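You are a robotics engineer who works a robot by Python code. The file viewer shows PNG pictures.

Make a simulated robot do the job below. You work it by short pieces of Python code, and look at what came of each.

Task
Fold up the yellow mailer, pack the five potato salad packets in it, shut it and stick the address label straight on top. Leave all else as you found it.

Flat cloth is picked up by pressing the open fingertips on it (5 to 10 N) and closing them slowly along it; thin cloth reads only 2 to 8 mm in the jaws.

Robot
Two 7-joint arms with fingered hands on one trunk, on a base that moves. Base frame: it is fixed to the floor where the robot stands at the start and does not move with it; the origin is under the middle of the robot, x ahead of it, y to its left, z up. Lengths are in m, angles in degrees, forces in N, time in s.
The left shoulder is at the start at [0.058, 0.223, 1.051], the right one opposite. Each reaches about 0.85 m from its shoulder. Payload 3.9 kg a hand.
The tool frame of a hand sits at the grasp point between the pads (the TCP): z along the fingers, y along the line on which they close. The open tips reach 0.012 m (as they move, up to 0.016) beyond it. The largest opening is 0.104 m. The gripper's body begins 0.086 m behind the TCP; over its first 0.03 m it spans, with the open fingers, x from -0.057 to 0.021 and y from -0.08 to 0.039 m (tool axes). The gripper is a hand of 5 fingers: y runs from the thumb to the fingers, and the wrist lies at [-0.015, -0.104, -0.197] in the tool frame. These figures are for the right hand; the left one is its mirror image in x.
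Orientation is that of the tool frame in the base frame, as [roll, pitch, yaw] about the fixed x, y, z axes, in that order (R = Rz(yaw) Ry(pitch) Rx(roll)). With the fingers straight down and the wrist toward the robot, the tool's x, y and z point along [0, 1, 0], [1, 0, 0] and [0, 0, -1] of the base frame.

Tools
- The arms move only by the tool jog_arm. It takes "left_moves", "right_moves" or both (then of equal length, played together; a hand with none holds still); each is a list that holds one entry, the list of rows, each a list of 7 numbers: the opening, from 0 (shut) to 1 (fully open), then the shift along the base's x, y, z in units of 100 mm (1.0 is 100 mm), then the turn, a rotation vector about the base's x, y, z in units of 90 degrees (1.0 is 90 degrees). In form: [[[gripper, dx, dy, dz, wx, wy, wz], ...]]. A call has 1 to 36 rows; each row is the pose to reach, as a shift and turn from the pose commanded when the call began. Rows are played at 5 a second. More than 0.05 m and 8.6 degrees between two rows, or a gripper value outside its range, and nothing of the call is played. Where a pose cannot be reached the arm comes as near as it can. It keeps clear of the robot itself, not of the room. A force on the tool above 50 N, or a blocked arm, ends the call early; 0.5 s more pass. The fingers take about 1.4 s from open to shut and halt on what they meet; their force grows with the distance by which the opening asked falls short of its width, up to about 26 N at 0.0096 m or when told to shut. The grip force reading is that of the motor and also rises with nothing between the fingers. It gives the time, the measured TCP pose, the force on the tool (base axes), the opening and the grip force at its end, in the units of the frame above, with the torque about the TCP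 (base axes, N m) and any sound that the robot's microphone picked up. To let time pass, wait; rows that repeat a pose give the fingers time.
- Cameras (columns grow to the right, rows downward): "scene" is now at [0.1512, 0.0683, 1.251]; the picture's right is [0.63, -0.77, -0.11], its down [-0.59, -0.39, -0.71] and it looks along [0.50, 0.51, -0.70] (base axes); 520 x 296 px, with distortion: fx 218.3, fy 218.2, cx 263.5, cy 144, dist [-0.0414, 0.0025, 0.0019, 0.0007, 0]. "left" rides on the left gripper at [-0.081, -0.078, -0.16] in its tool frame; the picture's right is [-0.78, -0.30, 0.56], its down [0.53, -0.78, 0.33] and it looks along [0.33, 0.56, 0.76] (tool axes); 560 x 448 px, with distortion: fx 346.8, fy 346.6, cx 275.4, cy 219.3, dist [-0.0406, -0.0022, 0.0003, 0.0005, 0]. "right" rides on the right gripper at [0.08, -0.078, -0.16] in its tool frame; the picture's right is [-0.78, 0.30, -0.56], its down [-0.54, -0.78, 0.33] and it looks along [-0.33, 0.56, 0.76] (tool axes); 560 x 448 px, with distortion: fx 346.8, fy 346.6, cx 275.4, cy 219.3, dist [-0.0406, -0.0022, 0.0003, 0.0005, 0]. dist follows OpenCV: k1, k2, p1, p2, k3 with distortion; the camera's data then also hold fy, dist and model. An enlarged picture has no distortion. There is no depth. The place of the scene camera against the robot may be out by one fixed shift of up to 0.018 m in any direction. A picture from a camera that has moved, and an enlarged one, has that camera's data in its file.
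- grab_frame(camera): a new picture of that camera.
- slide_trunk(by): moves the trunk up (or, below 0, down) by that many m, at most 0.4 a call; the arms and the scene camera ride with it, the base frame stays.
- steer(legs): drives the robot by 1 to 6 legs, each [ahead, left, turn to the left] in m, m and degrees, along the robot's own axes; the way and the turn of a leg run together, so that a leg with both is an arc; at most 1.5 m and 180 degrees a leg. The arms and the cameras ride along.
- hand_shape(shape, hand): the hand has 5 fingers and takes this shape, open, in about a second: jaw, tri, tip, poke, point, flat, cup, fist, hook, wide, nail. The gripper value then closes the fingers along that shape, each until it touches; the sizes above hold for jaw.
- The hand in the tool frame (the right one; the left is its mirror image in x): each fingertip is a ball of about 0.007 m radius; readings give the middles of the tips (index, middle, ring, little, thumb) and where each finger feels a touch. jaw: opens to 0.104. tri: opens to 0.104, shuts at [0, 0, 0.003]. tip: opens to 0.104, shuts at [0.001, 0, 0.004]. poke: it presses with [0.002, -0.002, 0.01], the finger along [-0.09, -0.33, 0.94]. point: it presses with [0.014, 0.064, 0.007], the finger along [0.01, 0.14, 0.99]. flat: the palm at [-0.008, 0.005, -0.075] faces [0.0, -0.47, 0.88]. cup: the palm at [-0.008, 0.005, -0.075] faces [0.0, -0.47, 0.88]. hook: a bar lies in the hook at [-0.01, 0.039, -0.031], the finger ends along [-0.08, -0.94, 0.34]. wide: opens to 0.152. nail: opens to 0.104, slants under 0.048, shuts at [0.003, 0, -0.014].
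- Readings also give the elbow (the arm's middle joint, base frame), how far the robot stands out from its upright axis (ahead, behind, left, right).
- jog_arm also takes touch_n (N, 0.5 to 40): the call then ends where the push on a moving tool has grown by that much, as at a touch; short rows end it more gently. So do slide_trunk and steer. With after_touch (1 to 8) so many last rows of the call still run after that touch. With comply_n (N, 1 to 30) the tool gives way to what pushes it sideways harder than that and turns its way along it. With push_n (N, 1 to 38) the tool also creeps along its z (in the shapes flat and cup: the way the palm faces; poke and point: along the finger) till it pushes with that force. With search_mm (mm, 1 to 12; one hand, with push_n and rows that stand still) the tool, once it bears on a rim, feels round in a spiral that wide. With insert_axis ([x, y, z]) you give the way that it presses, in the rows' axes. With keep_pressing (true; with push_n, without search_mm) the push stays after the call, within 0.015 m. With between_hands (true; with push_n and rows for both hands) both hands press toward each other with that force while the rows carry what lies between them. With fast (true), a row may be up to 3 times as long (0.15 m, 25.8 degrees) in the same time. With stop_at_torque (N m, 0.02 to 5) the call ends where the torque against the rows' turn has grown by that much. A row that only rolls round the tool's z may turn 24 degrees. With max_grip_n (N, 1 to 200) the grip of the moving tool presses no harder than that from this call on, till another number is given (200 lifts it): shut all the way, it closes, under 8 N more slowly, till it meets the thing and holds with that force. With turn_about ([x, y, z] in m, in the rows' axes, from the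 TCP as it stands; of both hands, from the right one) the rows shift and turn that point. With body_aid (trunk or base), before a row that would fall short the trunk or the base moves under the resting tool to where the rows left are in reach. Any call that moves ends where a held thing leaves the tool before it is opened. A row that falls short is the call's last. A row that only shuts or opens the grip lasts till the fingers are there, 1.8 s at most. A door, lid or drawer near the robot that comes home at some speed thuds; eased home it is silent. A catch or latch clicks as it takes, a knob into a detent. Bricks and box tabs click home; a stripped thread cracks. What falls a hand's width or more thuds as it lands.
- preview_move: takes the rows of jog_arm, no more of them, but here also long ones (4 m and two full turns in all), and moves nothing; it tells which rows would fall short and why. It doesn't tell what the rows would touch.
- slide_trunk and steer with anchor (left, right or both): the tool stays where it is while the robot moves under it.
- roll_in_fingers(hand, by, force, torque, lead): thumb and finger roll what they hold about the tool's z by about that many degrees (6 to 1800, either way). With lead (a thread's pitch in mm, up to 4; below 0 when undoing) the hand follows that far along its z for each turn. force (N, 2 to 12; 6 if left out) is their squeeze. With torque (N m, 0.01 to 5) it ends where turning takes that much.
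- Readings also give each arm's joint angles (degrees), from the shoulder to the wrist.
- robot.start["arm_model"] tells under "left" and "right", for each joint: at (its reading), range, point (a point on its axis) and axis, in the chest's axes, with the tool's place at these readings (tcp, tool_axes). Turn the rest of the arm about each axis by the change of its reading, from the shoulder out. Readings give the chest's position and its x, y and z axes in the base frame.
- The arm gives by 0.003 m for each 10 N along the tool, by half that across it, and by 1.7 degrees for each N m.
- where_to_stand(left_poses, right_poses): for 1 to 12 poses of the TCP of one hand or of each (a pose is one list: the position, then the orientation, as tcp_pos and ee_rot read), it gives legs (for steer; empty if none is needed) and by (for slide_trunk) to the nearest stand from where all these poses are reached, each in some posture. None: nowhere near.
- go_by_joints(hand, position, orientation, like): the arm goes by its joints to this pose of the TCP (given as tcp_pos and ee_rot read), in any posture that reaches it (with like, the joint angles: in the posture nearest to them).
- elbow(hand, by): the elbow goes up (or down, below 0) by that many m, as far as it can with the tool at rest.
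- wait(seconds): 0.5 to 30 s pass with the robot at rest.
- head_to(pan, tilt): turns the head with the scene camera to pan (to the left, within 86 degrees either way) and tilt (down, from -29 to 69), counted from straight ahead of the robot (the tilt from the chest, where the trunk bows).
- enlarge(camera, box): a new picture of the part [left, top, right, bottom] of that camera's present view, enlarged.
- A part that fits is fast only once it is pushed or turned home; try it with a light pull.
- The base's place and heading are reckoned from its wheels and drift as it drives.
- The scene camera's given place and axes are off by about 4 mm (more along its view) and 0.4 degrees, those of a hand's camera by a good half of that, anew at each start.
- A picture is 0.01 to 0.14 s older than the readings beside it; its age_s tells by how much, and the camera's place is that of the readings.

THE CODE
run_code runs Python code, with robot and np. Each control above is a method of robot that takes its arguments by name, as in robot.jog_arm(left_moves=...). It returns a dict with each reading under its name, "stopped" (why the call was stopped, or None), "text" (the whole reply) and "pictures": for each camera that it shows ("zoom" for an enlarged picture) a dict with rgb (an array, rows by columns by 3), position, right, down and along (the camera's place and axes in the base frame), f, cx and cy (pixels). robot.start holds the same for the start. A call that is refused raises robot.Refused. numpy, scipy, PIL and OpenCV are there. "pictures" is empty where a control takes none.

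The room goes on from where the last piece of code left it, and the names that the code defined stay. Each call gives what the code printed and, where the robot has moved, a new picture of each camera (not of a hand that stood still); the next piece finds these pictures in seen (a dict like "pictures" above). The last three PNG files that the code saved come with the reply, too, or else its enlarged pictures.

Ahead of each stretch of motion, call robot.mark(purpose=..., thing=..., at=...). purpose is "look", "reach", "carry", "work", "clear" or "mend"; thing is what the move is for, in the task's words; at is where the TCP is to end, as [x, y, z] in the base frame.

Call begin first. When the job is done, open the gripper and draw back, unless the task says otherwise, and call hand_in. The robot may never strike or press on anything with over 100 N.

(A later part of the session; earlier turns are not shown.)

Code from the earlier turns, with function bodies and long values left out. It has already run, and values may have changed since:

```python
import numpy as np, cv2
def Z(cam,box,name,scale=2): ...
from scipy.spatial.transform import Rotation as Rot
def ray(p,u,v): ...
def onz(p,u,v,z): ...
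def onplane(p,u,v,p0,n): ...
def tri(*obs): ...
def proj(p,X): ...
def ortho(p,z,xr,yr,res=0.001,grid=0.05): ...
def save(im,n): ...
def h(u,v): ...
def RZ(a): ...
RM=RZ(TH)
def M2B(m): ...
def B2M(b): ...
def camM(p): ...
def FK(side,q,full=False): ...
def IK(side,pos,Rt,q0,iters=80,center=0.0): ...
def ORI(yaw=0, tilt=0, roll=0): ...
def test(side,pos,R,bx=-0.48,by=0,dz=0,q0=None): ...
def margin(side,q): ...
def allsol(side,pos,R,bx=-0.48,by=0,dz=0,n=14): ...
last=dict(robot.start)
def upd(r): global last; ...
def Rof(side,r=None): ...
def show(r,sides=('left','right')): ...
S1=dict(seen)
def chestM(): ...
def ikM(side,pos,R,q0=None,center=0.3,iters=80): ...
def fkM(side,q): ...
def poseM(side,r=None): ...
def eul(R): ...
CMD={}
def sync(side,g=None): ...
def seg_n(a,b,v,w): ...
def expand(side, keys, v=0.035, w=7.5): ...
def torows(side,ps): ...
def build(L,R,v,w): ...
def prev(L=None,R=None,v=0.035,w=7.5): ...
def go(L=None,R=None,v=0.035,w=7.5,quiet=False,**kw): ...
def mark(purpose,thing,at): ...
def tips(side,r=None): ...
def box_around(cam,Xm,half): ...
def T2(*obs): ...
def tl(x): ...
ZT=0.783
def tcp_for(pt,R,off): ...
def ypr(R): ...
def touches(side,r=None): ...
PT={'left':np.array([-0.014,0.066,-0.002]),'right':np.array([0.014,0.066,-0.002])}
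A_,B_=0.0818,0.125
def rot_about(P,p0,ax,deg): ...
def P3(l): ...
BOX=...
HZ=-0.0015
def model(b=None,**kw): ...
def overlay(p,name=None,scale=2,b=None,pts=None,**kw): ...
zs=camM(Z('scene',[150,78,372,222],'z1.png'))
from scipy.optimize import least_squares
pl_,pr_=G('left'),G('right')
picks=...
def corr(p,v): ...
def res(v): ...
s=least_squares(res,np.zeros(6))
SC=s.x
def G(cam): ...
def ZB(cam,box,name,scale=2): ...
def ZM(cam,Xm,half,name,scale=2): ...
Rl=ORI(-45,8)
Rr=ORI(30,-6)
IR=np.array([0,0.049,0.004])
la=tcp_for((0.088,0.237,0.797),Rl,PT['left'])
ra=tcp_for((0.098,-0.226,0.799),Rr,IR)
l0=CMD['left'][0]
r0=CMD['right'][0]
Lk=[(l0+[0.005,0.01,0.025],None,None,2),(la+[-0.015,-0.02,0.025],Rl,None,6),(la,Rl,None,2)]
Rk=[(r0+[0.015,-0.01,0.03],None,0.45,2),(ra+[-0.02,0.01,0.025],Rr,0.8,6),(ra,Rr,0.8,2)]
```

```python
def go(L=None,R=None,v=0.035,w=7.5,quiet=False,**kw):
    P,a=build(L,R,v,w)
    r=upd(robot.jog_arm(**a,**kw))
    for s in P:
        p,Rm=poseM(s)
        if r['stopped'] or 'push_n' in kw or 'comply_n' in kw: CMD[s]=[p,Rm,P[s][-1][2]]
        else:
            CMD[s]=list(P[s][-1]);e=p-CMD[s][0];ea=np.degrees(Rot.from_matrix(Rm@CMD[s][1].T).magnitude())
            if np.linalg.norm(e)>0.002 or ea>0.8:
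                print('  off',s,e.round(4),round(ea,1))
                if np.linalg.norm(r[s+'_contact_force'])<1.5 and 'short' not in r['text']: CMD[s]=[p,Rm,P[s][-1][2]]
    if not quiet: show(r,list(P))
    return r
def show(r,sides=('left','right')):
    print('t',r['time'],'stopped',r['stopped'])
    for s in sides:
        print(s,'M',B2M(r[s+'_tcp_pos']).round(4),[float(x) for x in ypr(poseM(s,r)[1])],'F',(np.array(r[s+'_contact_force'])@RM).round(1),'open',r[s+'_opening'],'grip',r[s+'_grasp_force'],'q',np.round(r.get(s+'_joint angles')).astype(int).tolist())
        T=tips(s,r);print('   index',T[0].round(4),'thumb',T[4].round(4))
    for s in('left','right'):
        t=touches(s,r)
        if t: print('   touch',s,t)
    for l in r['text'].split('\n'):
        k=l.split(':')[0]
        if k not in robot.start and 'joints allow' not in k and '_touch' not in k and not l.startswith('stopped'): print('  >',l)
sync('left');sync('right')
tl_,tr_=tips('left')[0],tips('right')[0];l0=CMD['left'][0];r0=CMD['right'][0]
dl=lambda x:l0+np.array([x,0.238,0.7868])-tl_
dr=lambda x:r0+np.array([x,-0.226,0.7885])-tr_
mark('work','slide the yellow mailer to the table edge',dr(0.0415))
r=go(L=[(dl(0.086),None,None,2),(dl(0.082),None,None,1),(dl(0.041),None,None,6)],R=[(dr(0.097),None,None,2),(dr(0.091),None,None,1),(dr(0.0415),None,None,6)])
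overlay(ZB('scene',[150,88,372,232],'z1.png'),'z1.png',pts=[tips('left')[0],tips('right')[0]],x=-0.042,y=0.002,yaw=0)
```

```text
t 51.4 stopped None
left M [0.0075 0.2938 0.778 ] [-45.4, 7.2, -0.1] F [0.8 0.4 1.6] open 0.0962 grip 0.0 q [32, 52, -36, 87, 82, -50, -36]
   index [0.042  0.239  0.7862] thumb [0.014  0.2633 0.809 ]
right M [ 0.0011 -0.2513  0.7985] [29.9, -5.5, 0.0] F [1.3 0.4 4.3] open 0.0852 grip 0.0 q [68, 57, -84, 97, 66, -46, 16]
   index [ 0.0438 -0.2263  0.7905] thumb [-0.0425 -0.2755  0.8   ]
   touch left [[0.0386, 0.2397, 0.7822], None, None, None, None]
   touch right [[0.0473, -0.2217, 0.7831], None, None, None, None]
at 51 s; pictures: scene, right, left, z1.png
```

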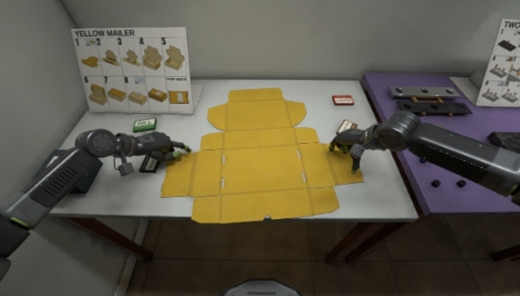

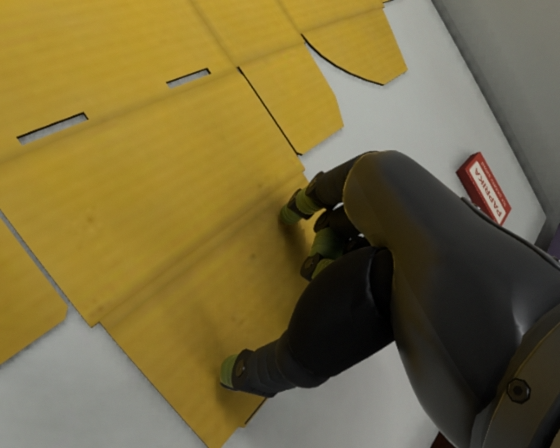

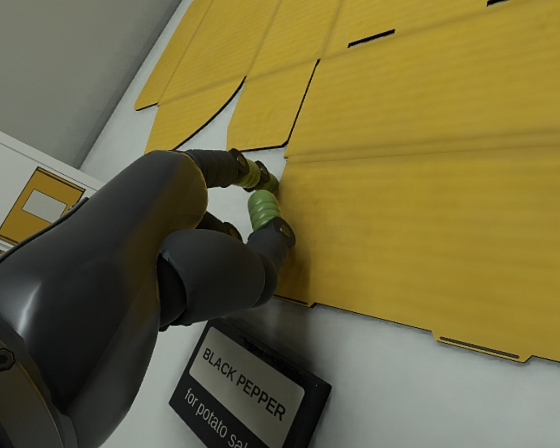

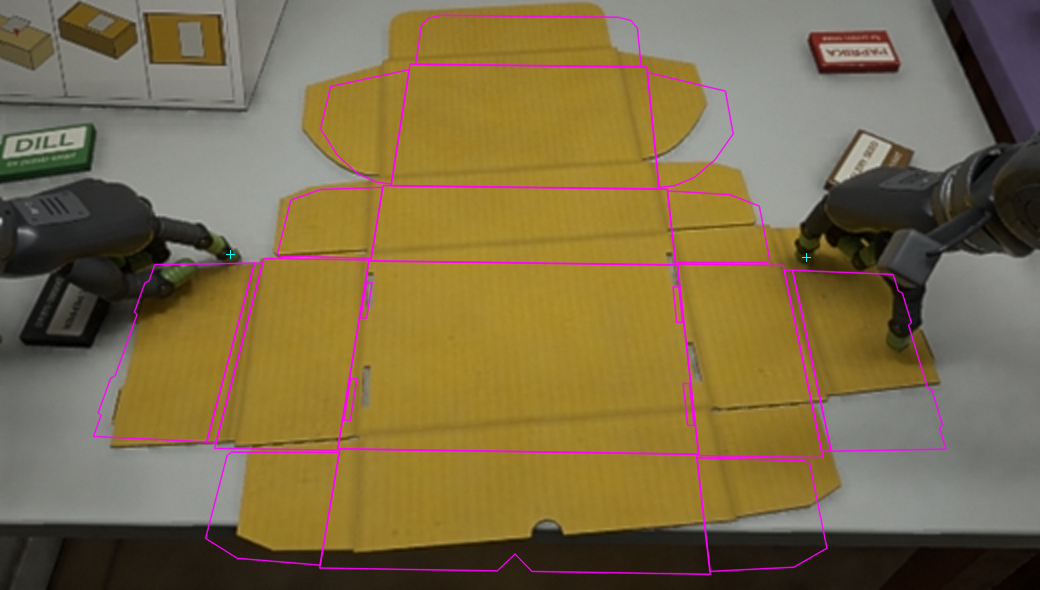

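```python
def fit(obs,params,b=None,prior=None):
    b=dict(b or BOX)
    sc=np.array([0.001 if k in'xyz' else 1.0 for k in params])
    def rs(v):
        m=model(b,**dict(zip(params,v*sc)))
        return np.concatenate([proj(c,m[k][i])[0]-h(*uv) for c,uv,k,i in obs])
    s=least_squares(rs,np.array([b[k] for k in params])/sc)
    o={k:round(float(x),4) for k,x in zip(params,s.x*sc)};print(o,'res',s.fun.round(1));return o
zs=ZB('scene',[150,88,372,232],'z1.png')
o=fit([(zs,(110,446),'iL',10),(zs,(939,382),'iR',10),(zs,(841,485),'eFR',3),(zs,(238,535),'eFL',3),(zs,(281,199),'eBL',3),(zs,(742,170),'eBR',3),(zs,(306,86),'dL',5),(zs,(694,64),'dR',5)],['x','y','yaw'])
BOX.update(o);overlay(zs,'z1.png')
m=model();print(m['iR'][[0,1]].round(4),m['iL'][[0,1]].round(4),m['eBR'].round(3),m['front'].round(3))
```

```text
{'x': -0.0202, 'y': -0.003, 'yaw': 5.7546} res [-0.2  0.2  0.8  0.3  0.4 -0.1 -0.1 -0.2 -0.2 -0.2 -1.1  0.   0.1 -0.6
  0.2 -0.3]
[[ 0.0792 -0.2113  0.783 ]
 [ 0.0844 -0.2913  0.783 ]] [[0.0356 0.2209 0.783 ]
 [0.0248 0.3003 0.783 ]] [[ 0.076 -0.117  0.783]
 [ 0.085 -0.191  0.783]
 [ 0.087 -0.194  0.783]
 [ 0.145 -0.188  0.783]
 [ 0.155 -0.163  0.783]
 [ 0.153 -0.11   0.783]] [[-0.114  0.112  0.783]
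 [-0.195  0.103  0.785]
 [-0.184 -0.008  0.785]
 [-0.172 -0.018  0.785]
 [-0.182 -0.03   0.785]
 [-0.171 -0.142  0.785]
 [-0.089 -0.134  0.783]]
at 51 s; pictures: z1.png
```

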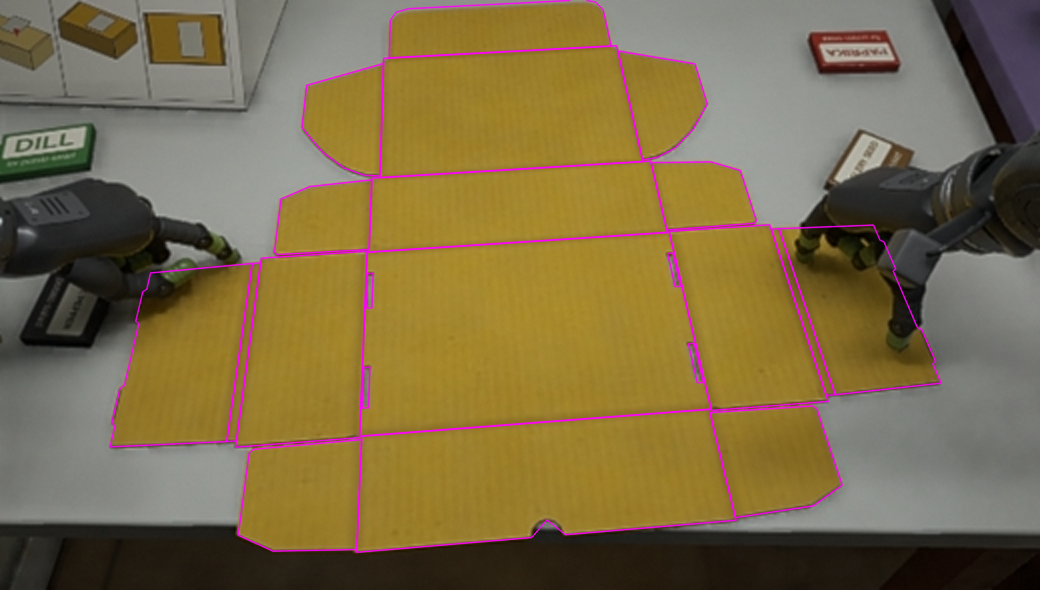

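```python
NAIL_I={'right':np.array([0.001,0.021,-0.006]),'left':np.array([-0.001,0.021,-0.006])}
sync('right');Rr=ORI(10,-6)
a=tcp_for((0.088,-0.224,0.787),Rr,NAIL_I['right'])
mark('mend','draw the right side of the yellow mailer back',a+[-0.05,0,-0.007])
r=go(R=[(CMD['right'][0]+[0.005,0.002,0.012],None,0.7,1),(a+[-0.005,0,0.022],Rr,0.38,4),(a,Rr,0.38,2)])
if not r['stopped']:
    r=go(R=[(a+[0,0,-0.012],Rr,0.38,4)],touch_n=2)
    t=touches('right')
    if t and t[0] and t[0][2]<0.7816 and not t[4]:
        p=CMD['right'][0]
        r=go(R=[(p+[-0.053,0,-0.0005],None,None,7)])
zs=ZB('scene',[150,88,372,232],'z1.png');overlay(zs,'z1.png',x=-0.042,y=0.002,yaw=0)
```

```text
off right [-0.0012 -0.0013 -0.0012] 0.5
t 53.4 stopped None
right M [ 0.0658 -0.23    0.782 ] [10.2, -6.5, -0.1] F [ 0.1 -0.7 -0.4] open 0.0388 grip 0.1 q [69, 44, -84, 84, 55, -52, 39]
   index [ 0.0909 -0.2236  0.7928] thumb [ 0.0415 -0.2329  0.7992]
   touch left [[0.0402, 0.2402, 0.7813], None, None, None, None]
t 54.8 stopped stopped in row 4 (right hand): the force on the tool changed by as much as was asked; the commanded pose now lies on the row's line, as far along as the tool got
right M [ 0.0689 -0.2303  0.776 ] [10.2, -5.7, 0.3] F [1.2 0.2 2.8] open 0.0394 grip 0.1 q [68, 44, -84, 83, 54, -51, 39]
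   index [ 0.0954 -0.2244  0.7871] thumb [ 0.043  -0.2328  0.7933]
   touch left [[0.0387, 0.2405, 0.7802], None, None, None, None]
   touch right [[0.0912, -0.2215, 0.7795], None, None, None, None]
  off right [-0.0006  0.0013  0.002 ] 0.1
t 56.8 stopped None
right M [ 0.0153 -0.229   0.7775] [10.2, -5.7, 0.2] F [0.4 0.2 1.7] open 0.0398 grip 0.1 q [65, 51, -83, 97, 48, -54, 47]
   index [ 0.0418 -0.2231  0.7886] thumb [-0.0116 -0.233   0.7958]
   touch left [[0.042, 0.2393, 0.7788], None, None, None, None]
   touch right [[0.038, -0.2208, 0.7818], None, None, None, None]
at 57 s; pictures: scene, right, left, z1.png
```

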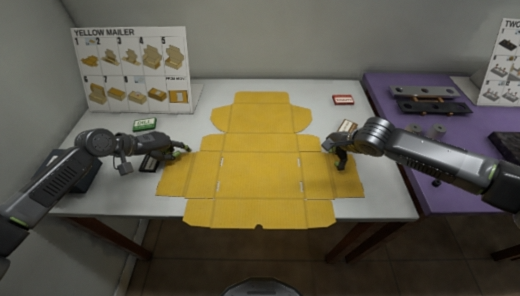

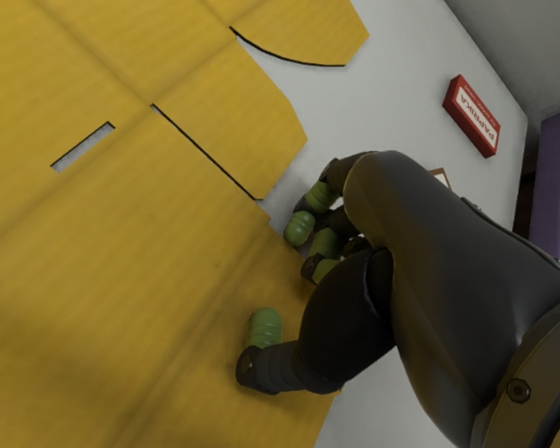

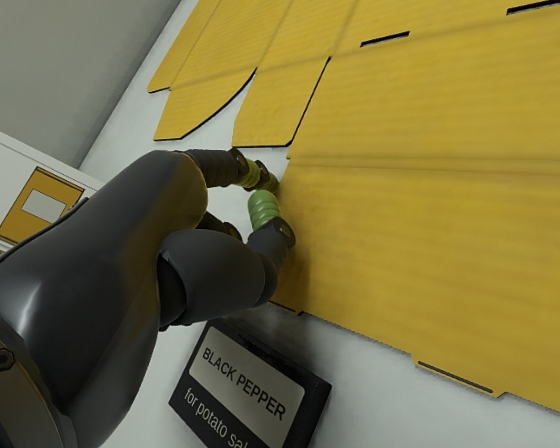

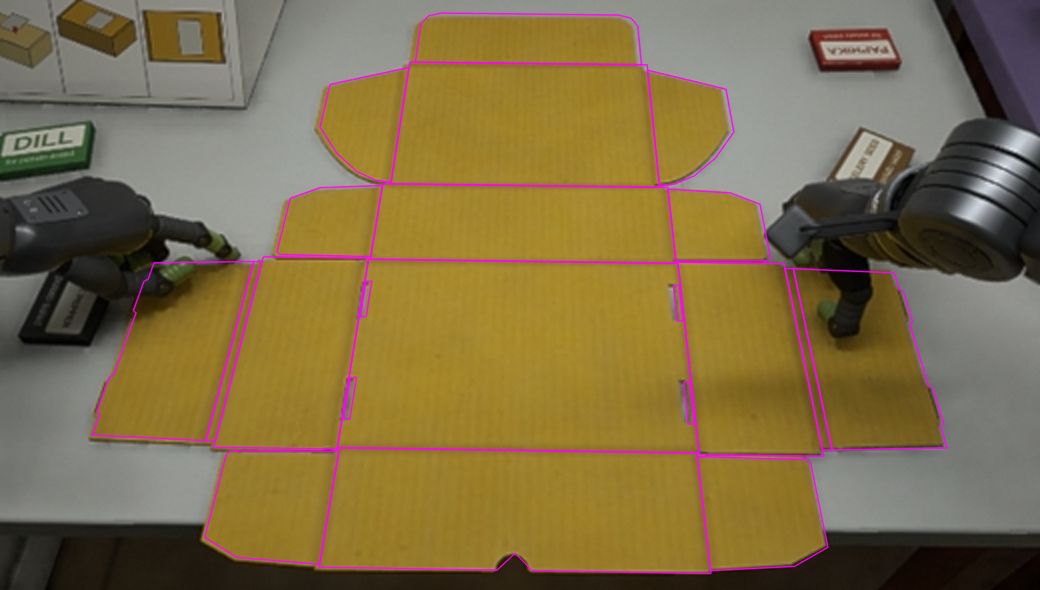

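```python
BOX.update(x=-0.043,y=0.004,yaw=0.1)
def chain(name,pts,rs,n=4):
    out=[]
    for i in range(len(pts)-1):
        for s in np.linspace(0,1,n,endpoint=False): out.append((name+('tip' if i==0 and s<0.3 else str(i)),np.array(pts[i])*(1-s)+np.array(pts[i+1])*s,rs[i]*(1-s)+rs[i+1]*s))
    out.append((name+'base',np.array(pts[-1],float),rs[-1]));return out
def lerp(a,b,s): return np.array(a)*(1-s)+np.array(b)*s
def hand(side,shape,g):
    S=[]  # left hand, mirrored for the right
    w=0.104*g/2+0.0075
    MC=[(-0.008,0.028,-0.080),(0.011,0.029,-0.083),(0.029,0.026,-0.086),(0.046,0.020,-0.090)]
    if shape=='nail':
        s=np.clip((0.104*g-0.048)/0.03,0,1)
        S+=chain('th',[lerp((0,-w,-.015),(0,-w,.003),s),lerp((0,-w-.022,-.0185),(0,-w-.004,-.019),s),lerp((-.003,-w*.6-.040,-.05),(-.003,-w*.6-.025,-.05),s),(-.003,-.045,-.095)],[.0075,.0085,.011,.018])
        S+=chain('ix',[lerp((0,w,-.0143),(0,w,.004),s),lerp((-.002,w+.017,-.0185),(-.002,w+.004,-.014),s),lerp((-.004,w*.5+.040,-.04),(-.004,w*.5+.032,-.038),s),MC[0]],[.007,.0075,.0085,.010])
    if shape=='point':
        S+=chain('th',[(-.018,.032,-.027),(-.022,.011,-.024),(-.022,-.016,-.04),(-.005,-.04,-.09)],[.0075,.0085,.011,.018])
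        S+=chain('ix',[(-.014,.065,-.002),(-.014,.062,-.02),(-.013,.053,-.043),MC[0]],[.007,.0075,.0085,.010])
    if shape in('nail','point','tip'):
        for k,o in enumerate([(0,0,0),(.016,-.002,-.008),(.029,-.003,-.014)]):
            S+=chain('mrl'[k],[np.add(p,o) for p in[(.009,-.005,-.048),(.008,.003,-.032),(.009,.028,-.035)]]+[MC[k+1]],[.007,.0075,.0085,.010],3)
    if shape in('jaw','tip'):
        S+=chain('th',[(0,-w,.003),(0,-w*.85-.012,-.018),(-.003,-w*.55-.026,-.048),(-.003,-.045,-.095)],[.0075,.0085,.011,.018])
        for k,(x,z) in enumerate([(-.006,.003),(.011,.004),(.028,0),(.043,-.015)][:4 if shape=='jaw' else 1]):
            S+=chain(['ix','m','r','l'][k],[(x,w,z),(x,w*.85+.012,z-.016),(x,w*.55+.027,z-.040),MC[k]],[.007,.0075,.0085,.010])
    for x in(-0.006,0.016,0.040):
        S+=chain('palm',[(x,.018,-.090),(x*0.7+.005,-.045,-.128)],[.017,.024],4)
    S+=chain('wrist',[(.015,-.055,-.133),(.015,-.104,-.197)],[.034,.048],3)
    S+=chain('cam',[(-.081,-.080,-.163),(-.03,-.095,-.18)],[.026,.010],3)
    m=np.array([1 if side=='left' else -1,1,1])
    return [n for n,p,r in S],np.array([p*m for n,p,r in S]),np.array([r for n,p,r in S])
def d_poly(X,P):
    c=P.mean(0);n=np.zeros(3)
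    for i in range(len(P)): n+=np.cross(P[i]-c,P[(i+1)%len(P)]-c)
    n/=np.linalg.norm(n);e1=P[1]-P[0];e1/=np.linalg.norm(e1);e2=np.cross(n,e1)
    Q=np.stack([(P-c)@e1,(P-c)@e2],1).astype(np.float32)*1000;x=np.stack([(X-c)@e1,(X-c)@e2],1)*1000
    d2=np.array([max(0,-cv2.pointPolygonTest(Q,(float(a),float(b)),True)) for a,b in x])/1000
    return np.hypot(d2,(X-c)@n)
OBST={}
def clear(side,shape,pos,R,g,b=None,th=0.008,skip=(),**kw):
    N,P,r=hand(side,shape,g);X=P@R.T+pos;out={}
    for k,Q in model(b,**kw).items():
        if k.startswith('slot') or k in skip:continue
        d=d_poly(X,Q)-r-0.001;i=d.argmin()
        if d[i]<th: out[k]=(N[i],int(round(d[i]*1000)))
    for k,(lo,hi) in {'table':((-0.177,-0.425,0.755),(0.445,0.70,0.780)),**OBST}.items():
        d=np.linalg.norm(np.maximum(np.maximum(np.array(lo)-X,X-np.array(hi)),0),axis=1)-r;i=d.argmin()
        if d[i]<th: out[k]=(N[i],int(round(d[i]*1000)))
    return out
OBST.update(pepper=((-.04,.315,.78),(.04,.37,.80)),celery=((.095,-.34,.78),(.19,-.26,.80)),disp=((-.13,.51,.78),(.01,.63,.87)),sheet=((.21,.26,.78),(.42,.70,1.1)))
def TT(g): return np.array([0.002,-(0.104*g/2+0.008),-0.0155])
def arcF(th,r,y,d=0.0095):
    t=np.radians(th);return np.array([BOX['x']-A_-r*np.cos(t)-d*np.sin(t),y,0.7815+r*np.sin(t)-d*np.cos(t)])
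g=0.44
Rk0=ORI(30,28)
k_pre=tcp_for((-0.222,-0.075,0.768),Rk0,TT(g));k_in=tcp_for((-0.193,-0.075,0.769),Rk0,TT(g))
print(clear('right','nail',k_pre,Rk0,g),clear('right','nail',k_in,Rk0,g))
arc=[]
for th in range(10,111,10):
    s=min(1,th/70);Rr=ORI(30-15*s,28-23*s);p=tcp_for(arcF(th,0.067,-0.075),Rr,TT(g));arc.append((p,Rr,g,1))
    print(th,clear('right','nail',p,Rr,g,F=th),ikM('right',p,Rr)[0].round())
print(ikM('right',k_pre,Rk0))
```

```text
{'front': ('ixtip', 3)} {'front': ('ixtip', 5), 'table': ('thtip', 7)}
10 {'front': ('thtip', 3), 'table': ('thtip', 7)} [ 28.  47. -79. 131. -24. -57.  72.]
20 {'front': ('thtip', 2)} [ 32.  46. -80. 133. -17. -63.  70.]
30 {'front': ('thtip', 2)} [ 36.  45. -80. 134. -11. -69.  69.]
40 {'front': ('thtip', 2)} [ 40.  43. -81. 135.  -4. -74.  69.]
50 {'front': ('thtip', 2)} [ 45.  42. -81. 134.   3. -78.  71.]
60 {'front': ('thtip', 2)} [ 51.  41. -82. 133.  10. -81.  72.]
70 {'front': ('thtip', 2)} [ 56.  39. -83. 131.  17. -83.  74.]
80 {'front': ('thtip', 2)} [ 57.  39. -83. 130.  19. -82.  74.]
90 {'front': ('thtip', 2)} [ 59.  39. -82. 128.  20. -81.  73.]
100 {'front': ('thtip', 2)} [ 60.  39. -82. 126.  22. -80.  72.]
110 {'front': ('thtip', 1)} [ 60.  39. -82. 124.  22. -78.  71.]
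(array([ 20.18822157,  48.9590077 , -79.23093987, 130.40518612,
       -36.75747436, -52.00164956,  76.09810119]), np.float64(4.292660528447359e-05), array([[-0.47703072, -0.15573567,  1.15750658],
       [-0.47648524, -0.22523351,  1.15739909],
       [-0.45691109, -0.29913448,  1.09572365],
       [-0.40322138, -0.45858061,  0.93853091],
       [-0.37857076, -0.36661042,  0.91196382],
       [-0.34363439, -0.16486561,  0.89378986],
       [-0.30046812, -0.13999492,  0.87057323]]))
at 57 s; pictures: none, as the robot has not moved
```

```python
Rh=ORI(-80,10)
la=tcp_for((-0.005,0.035,0.797),Rh,PT['left'])
print(clear('left','point',la-[0,0,0.008],Rh,1,F=115,th=0.02))
sync('left');sync('right');l0=CMD['left'][0];r0=CMD['right'][0]
Lk=[(l0+[0.004,-0.005,0.025],None,None,2),(la+[0,0.02,0.022],Rh,None,6),(la,Rh,None,4)]
Rk=[(r0+[-0.002,0.0,0.03],None,g,2),(k_pre+[0.02,-0.015,0.05],ORI(30,22),g,7),(k_pre+[-0.003,0,0.02],Rk0,g,2),(k_pre+[0,0,0.002],Rk0,g,1)]
for s,sh,K in(('left','point',Lk),('right','nail',Rk)):
    for i,(p,R,gg) in enumerate(expand(s,K)):
        c=clear(s,sh,p,R,gg)
        if c:print(s,i,c)
r=prev(L=Lk,R=Rk)
if 'every row is in reach' in r['text']:
    mark('reach','front wall of the yellow mailer',k_pre)
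    r=go(L=Lk,R=Rk)
    if not r['stopped']:
        mark('work','hold the yellow mailer down',la-[0,0,0.008])
        r=go(L=[(la-[0,0,0.016],Rh,None,4)],touch_n=6)
```

```text
{'bottom': ('ixtip', -2), 'sL': ('th2', 19), 'table': ('ixtip', 2)}
left 11 {'bottom': ('ixtip', 6)}
right 11 {'front': ('ixtip', 5)}
12 rows: every row is in reach
left fingertips at the last pose, as now bent (base frame): [[0.608, 0.254, 0.795], [0.583, 0.332, 0.839], [0.592, 0.344, 0.844], [0.602, 0.351, 0.848], [0.585, 0.282, 0.816]]
right fingertips at the last pose, as now bent (base frame): [[0.49, 0.101, 0.793], [0.474, 0.061, 0.808], [0.483, 0.047, 0.813], [0.49, 0.037, 0.819], [0.462, 0.061, 0.768]]
  off right [ 0.0005  0.0015 -0.0031] 0.4
t 59.7 stopped None
left M [-0.0038  0.1017  0.7828] [-79.8, 9.9, -0.1] F [ 0.5  0.5 -0.6] open 0.096 grip 0.1 q [44, 31, -46, 80, 86, -65, -56]
   index [-0.007   0.0392  0.7937] thumb [-0.0159  0.0744  0.815 ]
right M [-0.1906 -0.0579  0.7677] [29.8, 27.8, 0.2] F [ 1.  -0.2  0.3] open 0.0462 grip 0.1 q [30, 50, -91, 130, -38, -56, 83]
   index [-0.1736 -0.0469  0.7941] thumb [-0.2203 -0.0742  0.7672]
t 61.2 stopped stopped in row 4 (left hand): the force on the tool changed by as much as was asked; the commanded pose now lies on the row's line, as far along as the tool got
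left M [-0.0018  0.1016  0.7762] [-79.6, 10.5, 0.2] F [-0.4  0.8  1.4] open 0.0 grip 0.0 q [44, 31, -45, 79, 86, -64, -58]
   index [-0.0044  0.038   0.7881] thumb [-0.0142  0.0745  0.8085]
   touch left [[-0.0045, 0.0383, 0.7828], None, None, None, None]
at 61 s; pictures: scene, right, left
```

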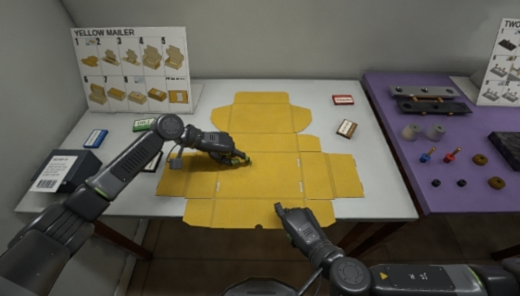

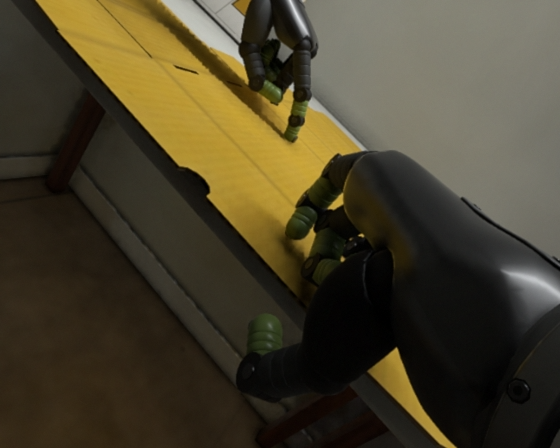

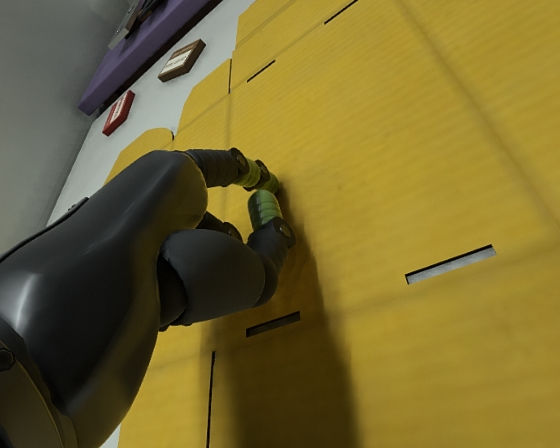

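```python
r=go(L=[(None,None,None,3)],push_n=14,keep_pressing=True)
sync('right')
mark('work','fold up the front wall of the yellow mailer',arc[-1][0])
r=go(R=[(k_in,Rk0,g,2)]+arc[:6])
zs=ZB('scene',[150,88,372,232],'z1.png');overlay(zs,'z1.png',F=60)
overlay(G('left'),'z2.png',F=60)
```

```text
t 62.2 stopped None
left M [-0.004   0.1002  0.7744] [-79.8, 11.3, -0.1] F [-1.   4.  10.8] open 0.0 grip 0.1 q [43, 30, -45, 79, 87, -64, -59]
   index [-0.0067  0.0368  0.7872] thumb [-0.0164  0.0736  0.8072]
   touch left [[-0.0063, 0.0372, 0.7827], None, None, None, None]
  > left_mean force: [-2.11, 2.39, 7.86]
  > left_still pressing with: 14
  > right_mean force: [0.07, -0.05, 0.28]
  off right [-0.0026  0.0003 -0.0037] 0.1
t 64.2 stopped None
right M [-0.1372 -0.067   0.8202] [17.1, 8.3, -0.1] F [-5.7 -3.4 -2.2] open 0.0456 grip 0.1 q [48, 41, -80, 133, 9, -81, 71]
   index [-0.1109 -0.0576  0.8383] thumb [-0.1697 -0.0761  0.83  ]
   touch left [[-0.0009, 0.0308, 0.7872], None, None, None, None]
   touch right [None, None, None, None, [-0.1654, -0.0753, 0.8347]]
  > left_still pressing with: 14
at 64 s; pictures: scene, right, left, z1.png, z2.png
```

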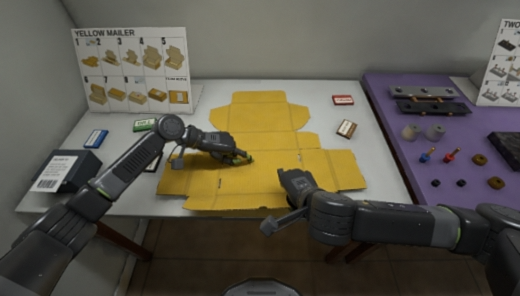

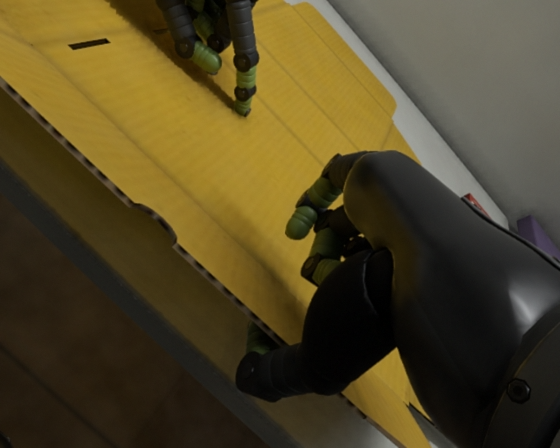

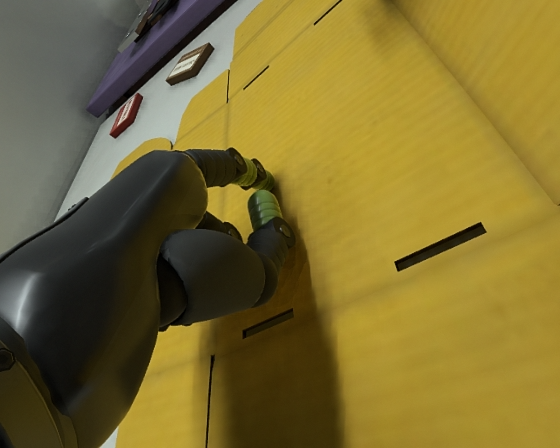

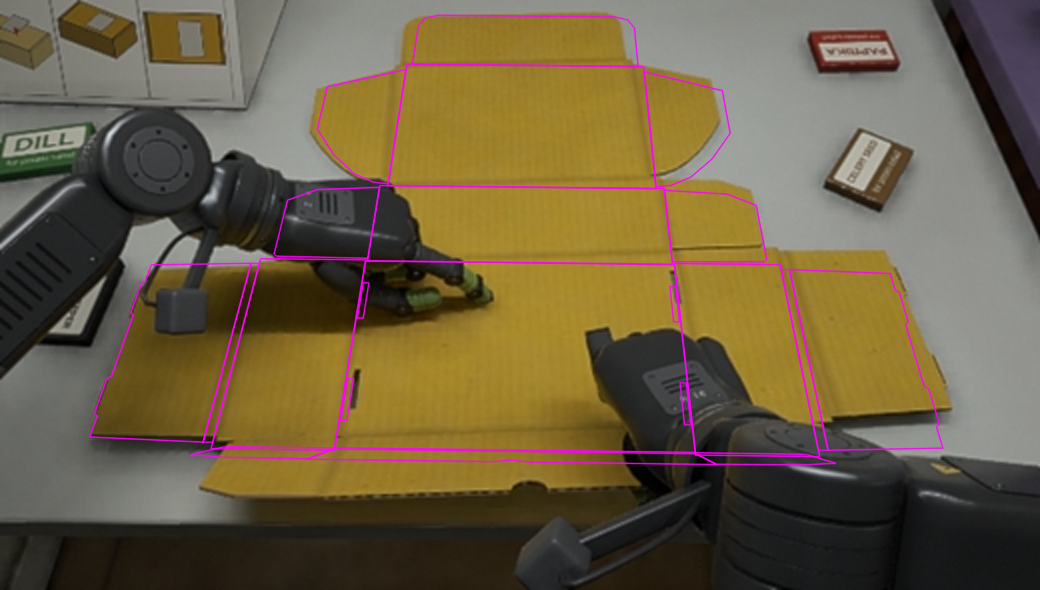

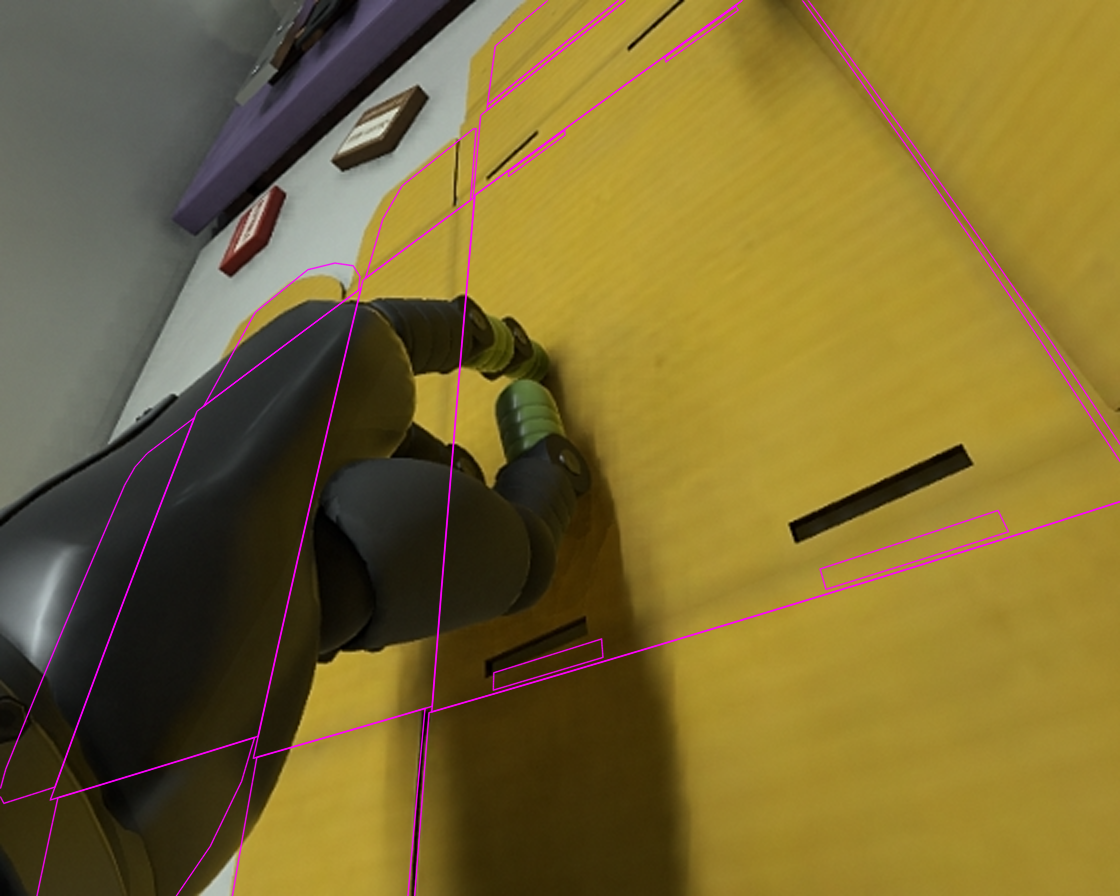

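```python
pl_=G('left');pr_=G('right')
obs=[(pl_,(790,522),'slotFL',0),(pl_,(963,445),'slotFL',1),(pl_,(973,464),'slotFL',2),(pl_,(796,543),'slotFL',3),(pl_,(584,618),'slotBL',0),(pl_,(485,662),'slotBL',1),
 (pl_,(488,178),'slotBR',1),(pl_,(537,132),'slotBR',0),(pl_,(629,49),'slotFR',0),
 (zs,(200,489),'eFL',3),(zs,(514,489),'front',2),(zs,(548,488),'front',4),(zs,(951,407),'iR',10),(zs,(884,251),'iR',1)]
o=fit(obs,['x','y','z','yaw','pitch','roll','F','sR'],dict(BOX,F=40))
overlay(zs,'z1.png',**o);overlay(pr_,'z2.png',**o)
print(last['text'])
```

```text
{'x': -0.0372, 'y': -0.0005, 'z': 0.7917, 'yaw': 2.7009, 'pitch': 4.8174, 'roll': -0.2265, 'F': 34.7499, 'sR': 0.2719} res [ 0.3  0.5 -0.5 -0.6  0.3 -0.1  0.6 -0.2  0.4 -0.7 -0.  -0.3 -1.6  1.4
 -0.6  1.  -1.   0.8 -0.8 -1.4 -2.   0.7 -0.4  0.6  1.7  1.6  1.3 -0.1]
time: 64.2
left_tcp_pos: [0.5879, 0.3101, 0.7762]
left_ee_rot: [168.0, 0.1, 36.3]
left_contact_force: [2.6, 4.3, 14.1]
left_still pressing with: 14
left_moment: [-0.88, -0.38, 0.3]
left_opening: 0.0
left_grasp_force: 0.0
left_shape: point
left_fingertips: [[-0.0123, 0.0663, -0.0015], [0.01, -0.0066, -0.0574], [0.0245, -0.0097, -0.0631], [0.0369, -0.0101, -0.0682], [-0.0169, 0.0299, -0.0274]]
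left_touch: [[-0.0133, 0.0657, 0.0027], -, -, -, -]
left_joint angles: [43.1, 30.1, -44.8, 78.1, 87.2, -63.0, -58.9]
left_elbow: [0.2118, 0.4405, 0.9475]
right_tcp_pos: [0.534, 0.1034, 0.8202]
right_ee_rot: [171.7, 0.1, 132.3]
right_contact_force: [-3.7, -5.5, -2.2]
right_moment: [0.13, -0.14, 0.03]
right_opening: 0.0456
right_grasp_force: 0.1
right_shape: nail
right_fingertips: [[0.0012, 0.0302, -0.0139], [-0.0091, -0.0039, -0.0469], [-0.0251, -0.007, -0.0553], [-0.0356, -0.0076, -0.0625], [0.0008, -0.032, -0.0146]]
right_touch: [-, -, -, -, [0.0003, -0.027, -0.0186]]
right_joint angles: [48.4, 40.7, -80.5, 132.9, 9.1, -80.9, 71.2]
right_elbow: [0.5507, -0.2817, 0.9776]
right joints allow a turn about the tool's z of: [40.0, -260.0]
trunk travel left (down, up): [-0.275, 0.117]
robot x, y, heading: [0.1703, 0.0073, 25.8]
stands out: [0.566, 0.382, 0.455, 0.489]
chest position: [0.1604, -0.0004, 1.16]
chest axes: [[0.9005, 0.432, -0.0498], [-0.4325, 0.9016, 0.0001], [0.0449, 0.0215, 0.9988]]
head pan, tilt: [0.1, 48.0]
at 64 s; pictures: z1.png, z2.png
```

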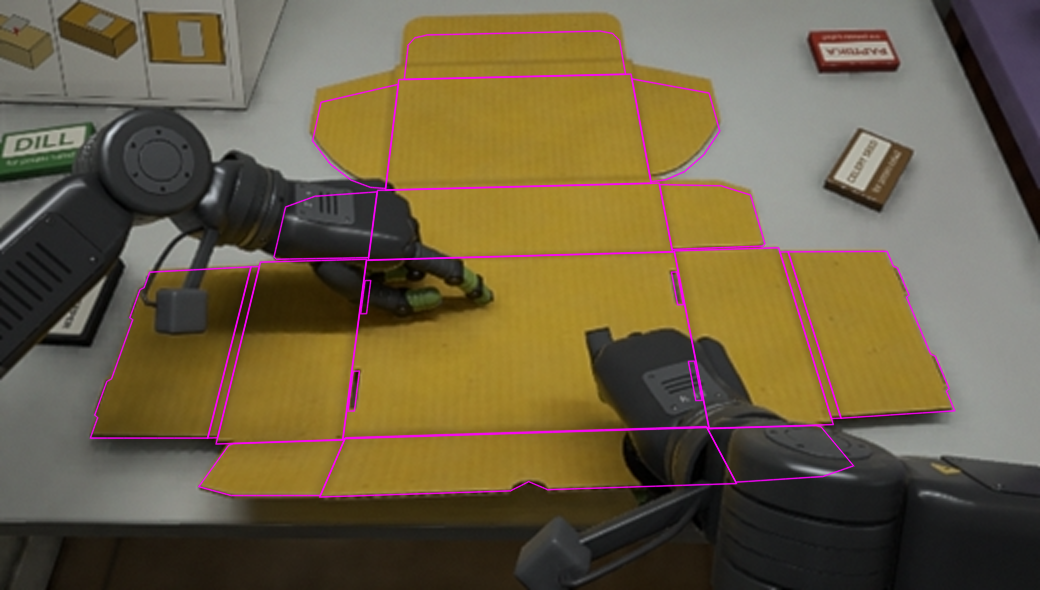

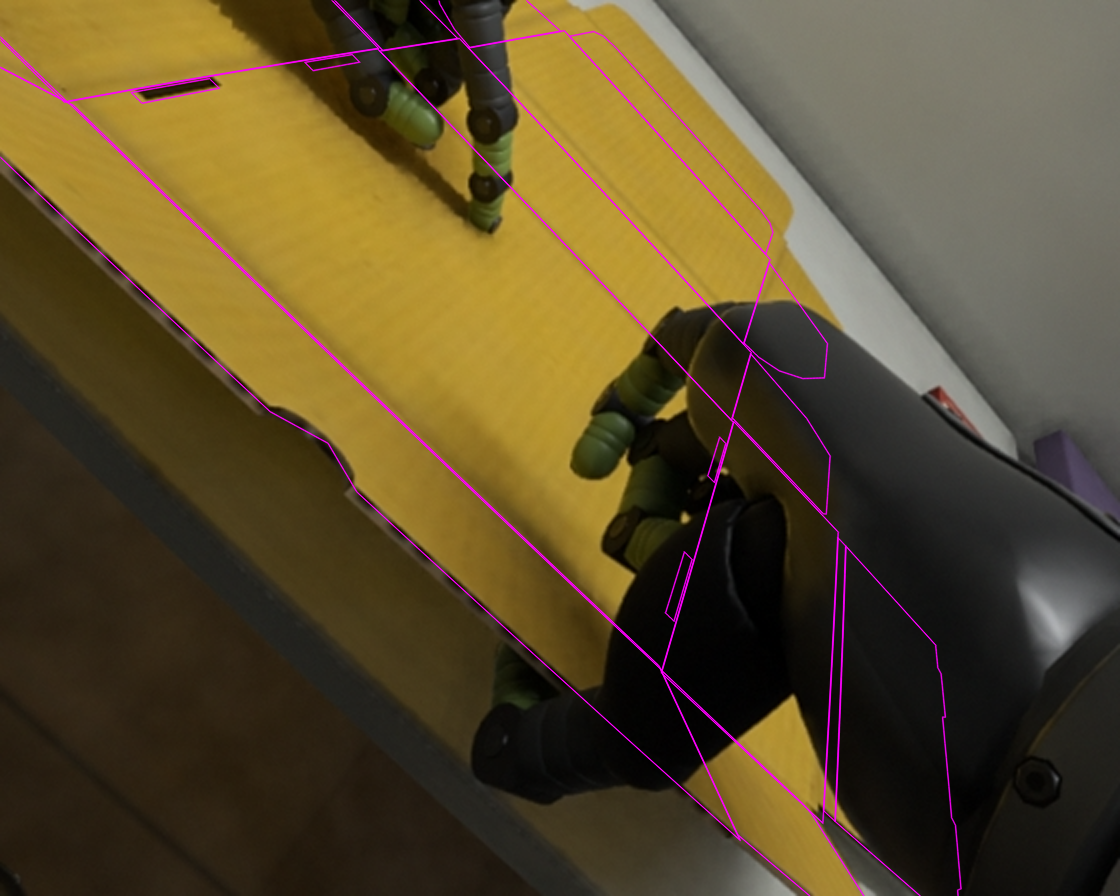

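```python
BOX.update(x=-0.0372,y=-0.0005,yaw=2.7,F=50)
def W(p): return RZ(np.radians(BOX['yaw']))@np.array(p,float)+[BOX['x'],BOX['y'],0]
def Wi(p): return RZ(-np.radians(BOX['yaw']))@(np.array(p,float)-[BOX['x'],BOX['y'],0])
def arcF(th,r,y,d=0.0095):
    t=np.radians(th);return W([-A_-r*np.cos(t)-d*np.sin(t),y,0.7815+r*np.sin(t)-d*np.cos(t)])
sync('left')
r=go(L=[(None,None,None,4)],push_n=22,keep_pressing=True)
print(Wi(tips('right')[4]),np.array(r['right_contact_force'])@RM)
sync('right')
arc=[]
for th in range(60,101,10):
    s=min(1,th/70);Rr=ORI(30-15*s,28-23*s);p=tcp_for(arcF(th,0.069,-0.068),Rr,TT(g));arc.append((p,Rr,g,1))
mark('work','fold up the front wall of the yellow mailer',arc[-1][0])
r=go(R=arc+[(None,None,None,2)])
zs=ZB('scene',[150,88,372,232],'z1.png');overlay(zs,'z1.png',F=100)
overlay(G('left'),'z2.png',F=100)
```

```text
t 65.6 stopped None
left M [0.0016 0.0958 0.7746] [-79.0, 13.0, -0.1] F [ 4.9  3.2 20.1] open 0.0 grip 0.0 q [43, 30, -44, 78, 88, -63, -60]
   index [2.000e-04 3.200e-02 7.907e-01] thumb [-0.0105  0.07    0.8081]
   touch left [[-0.0023, 0.0292, 0.7852], None, None, None, None]
   touch right [None, None, None, None, [-0.1628, -0.0761, 0.8357]]
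  > left_mean force: [3.27, 4.94, 18.55]
  > left_still pressing with: 22
  > right_mean force: [-1.92, -4.09, -3.85]
[-0.13262059 -0.06924269  0.83056681] [-1.65175181 -2.09564213 -4.4       ]
  off right [-0.0026  0.0006  0.0025] 0.5
t 67.1 stopped None
right M [-0.0841 -0.0651  0.8409] [15.2, 5.0, 0.5] F [-4.2 -0.1 -1.1] open 0.0463 grip 0.1 q [55, 38, -76, 125, 22, -80, 67]
   index [-0.0565 -0.0566  0.8574] thumb [-0.116  -0.0722  0.8539]
   touch left [[-0.0019, 0.0298, 0.7817], None, None, None, None]
   touch right [None, None, None, None, [-0.1096, -0.0728, 0.8466]]
  > left_mean force: [2.86, 3.65, 21.16]
  > left_still pressing with: 22
  > right_mean force: [-3.36, -1.07, -1.42]
at 67 s; pictures: scene, right, left, z1.png, z2.png
```

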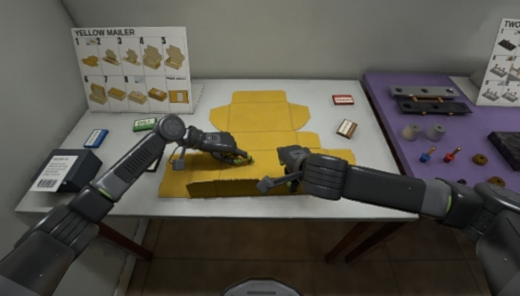

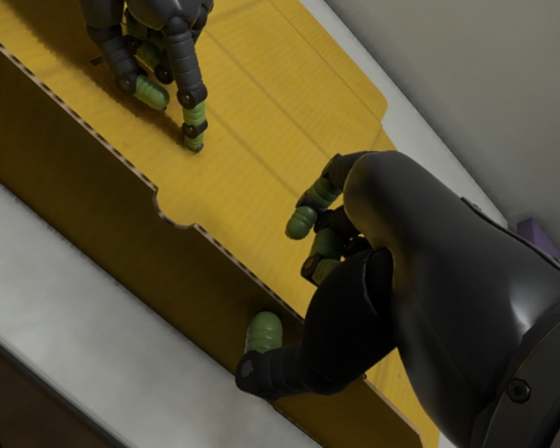

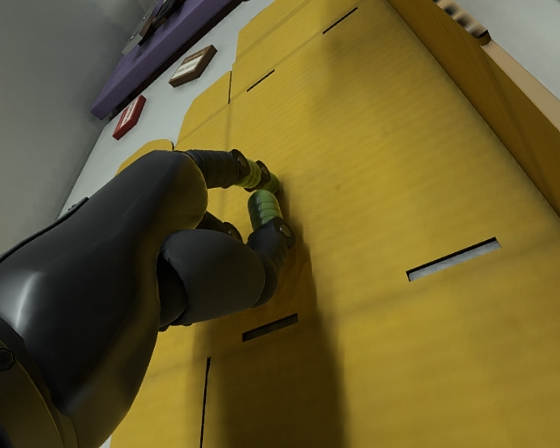

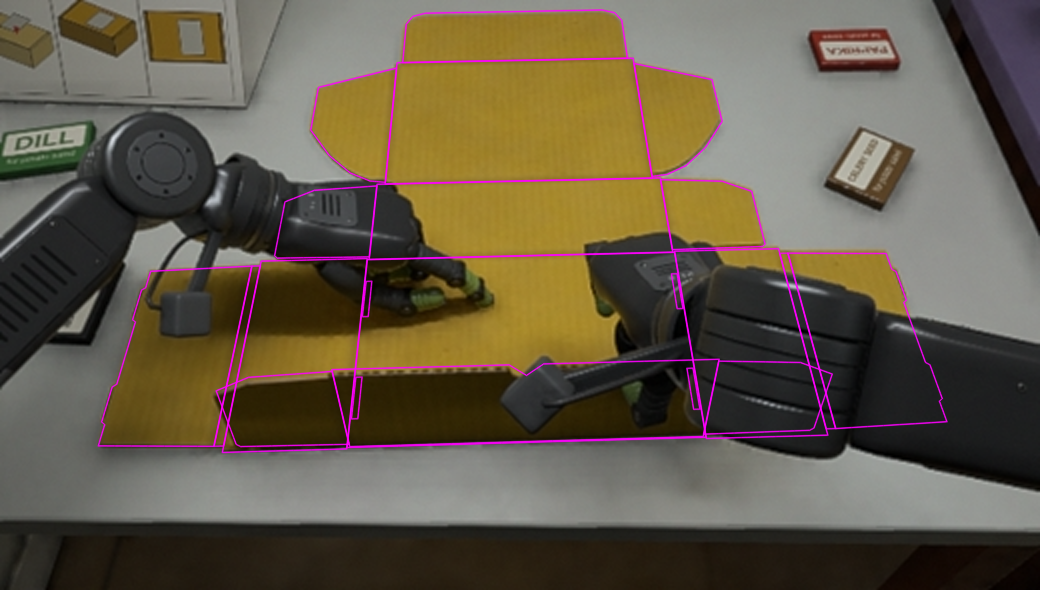

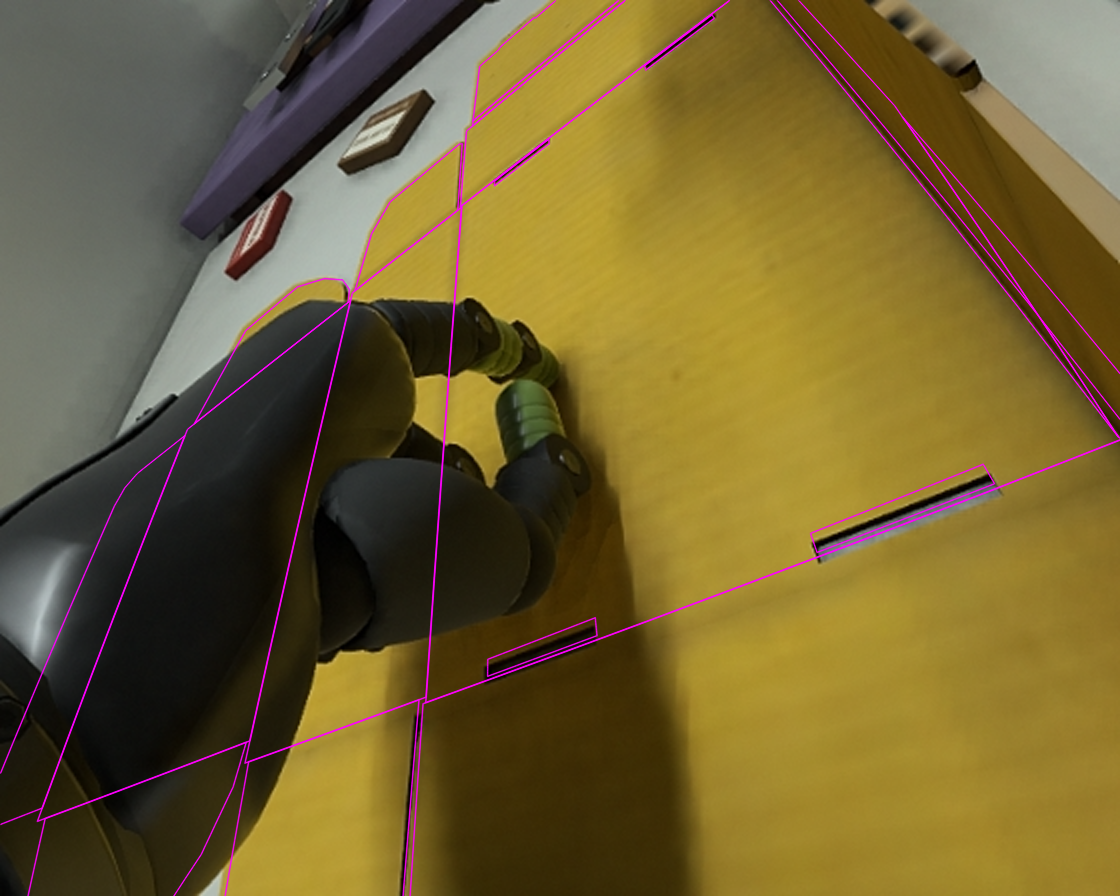

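```python
Rr=ORI(15,5)
kf=lambda th,r_=0.069:(tcp_for(arcF(th,r_,-0.068),Rr,TT(g)),Rr,g,1)
r=go(R=[kf(110),kf(118)])
z1=ZB('scene',[175,140,300,210],'z1.png');overlay(z1,'z1.png',F=115)
mark('clear','front wall of the yellow mailer',kf(82)[0])
r=go(R=[kf(108),kf(96),kf(84)])
zs=ZB('scene',[175,140,300,210],'z2.png');overlay(zs,'z2.png',F=90)
overlay(G('right'),'z3.png',F=90)
```

```text
off right [-0.0014  0.0007  0.0037] 0.5
t 68.3 stopped None
right M [-0.0616 -0.064   0.8378] [15.2, 5.1, 0.5] F [-3.1 -0.7  0.4] open 0.0459 grip 0.1 q [56, 37, -75, 120, 24, -77, 65]
   index [-0.034  -0.0555  0.8543] thumb [-0.0919 -0.0708  0.8503]
   touch left [[-0.0004, 0.03, 0.7825], None, None, None, None]
   touch right [None, None, None, None, [-0.086, -0.0734, 0.8418]]
  > left_still pressing with: 22
  off right [0.0009 0.0012 0.0018] 0.4
t 70.1 stopped None
right M [-0.0999 -0.0655  0.8382] [15.1, 5.2, 0.4] F [-0.8 -0.5  0.2] open 0.0466 grip 0.0 q [54, 39, -77, 127, 20, -82, 69]
   index [-0.0723 -0.0569  0.8548] thumb [-0.1304 -0.0736  0.8493]
   touch left [[-0.0008, 0.0285, 0.7828], None, None, None, None]
   touch right [None, None, None, None, [-0.1257, -0.0725, 0.8507]]
  > left_still pressing with: 22
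at 70 s; pictures: scene, right, left, z1.png, z2.png, z3.png
```

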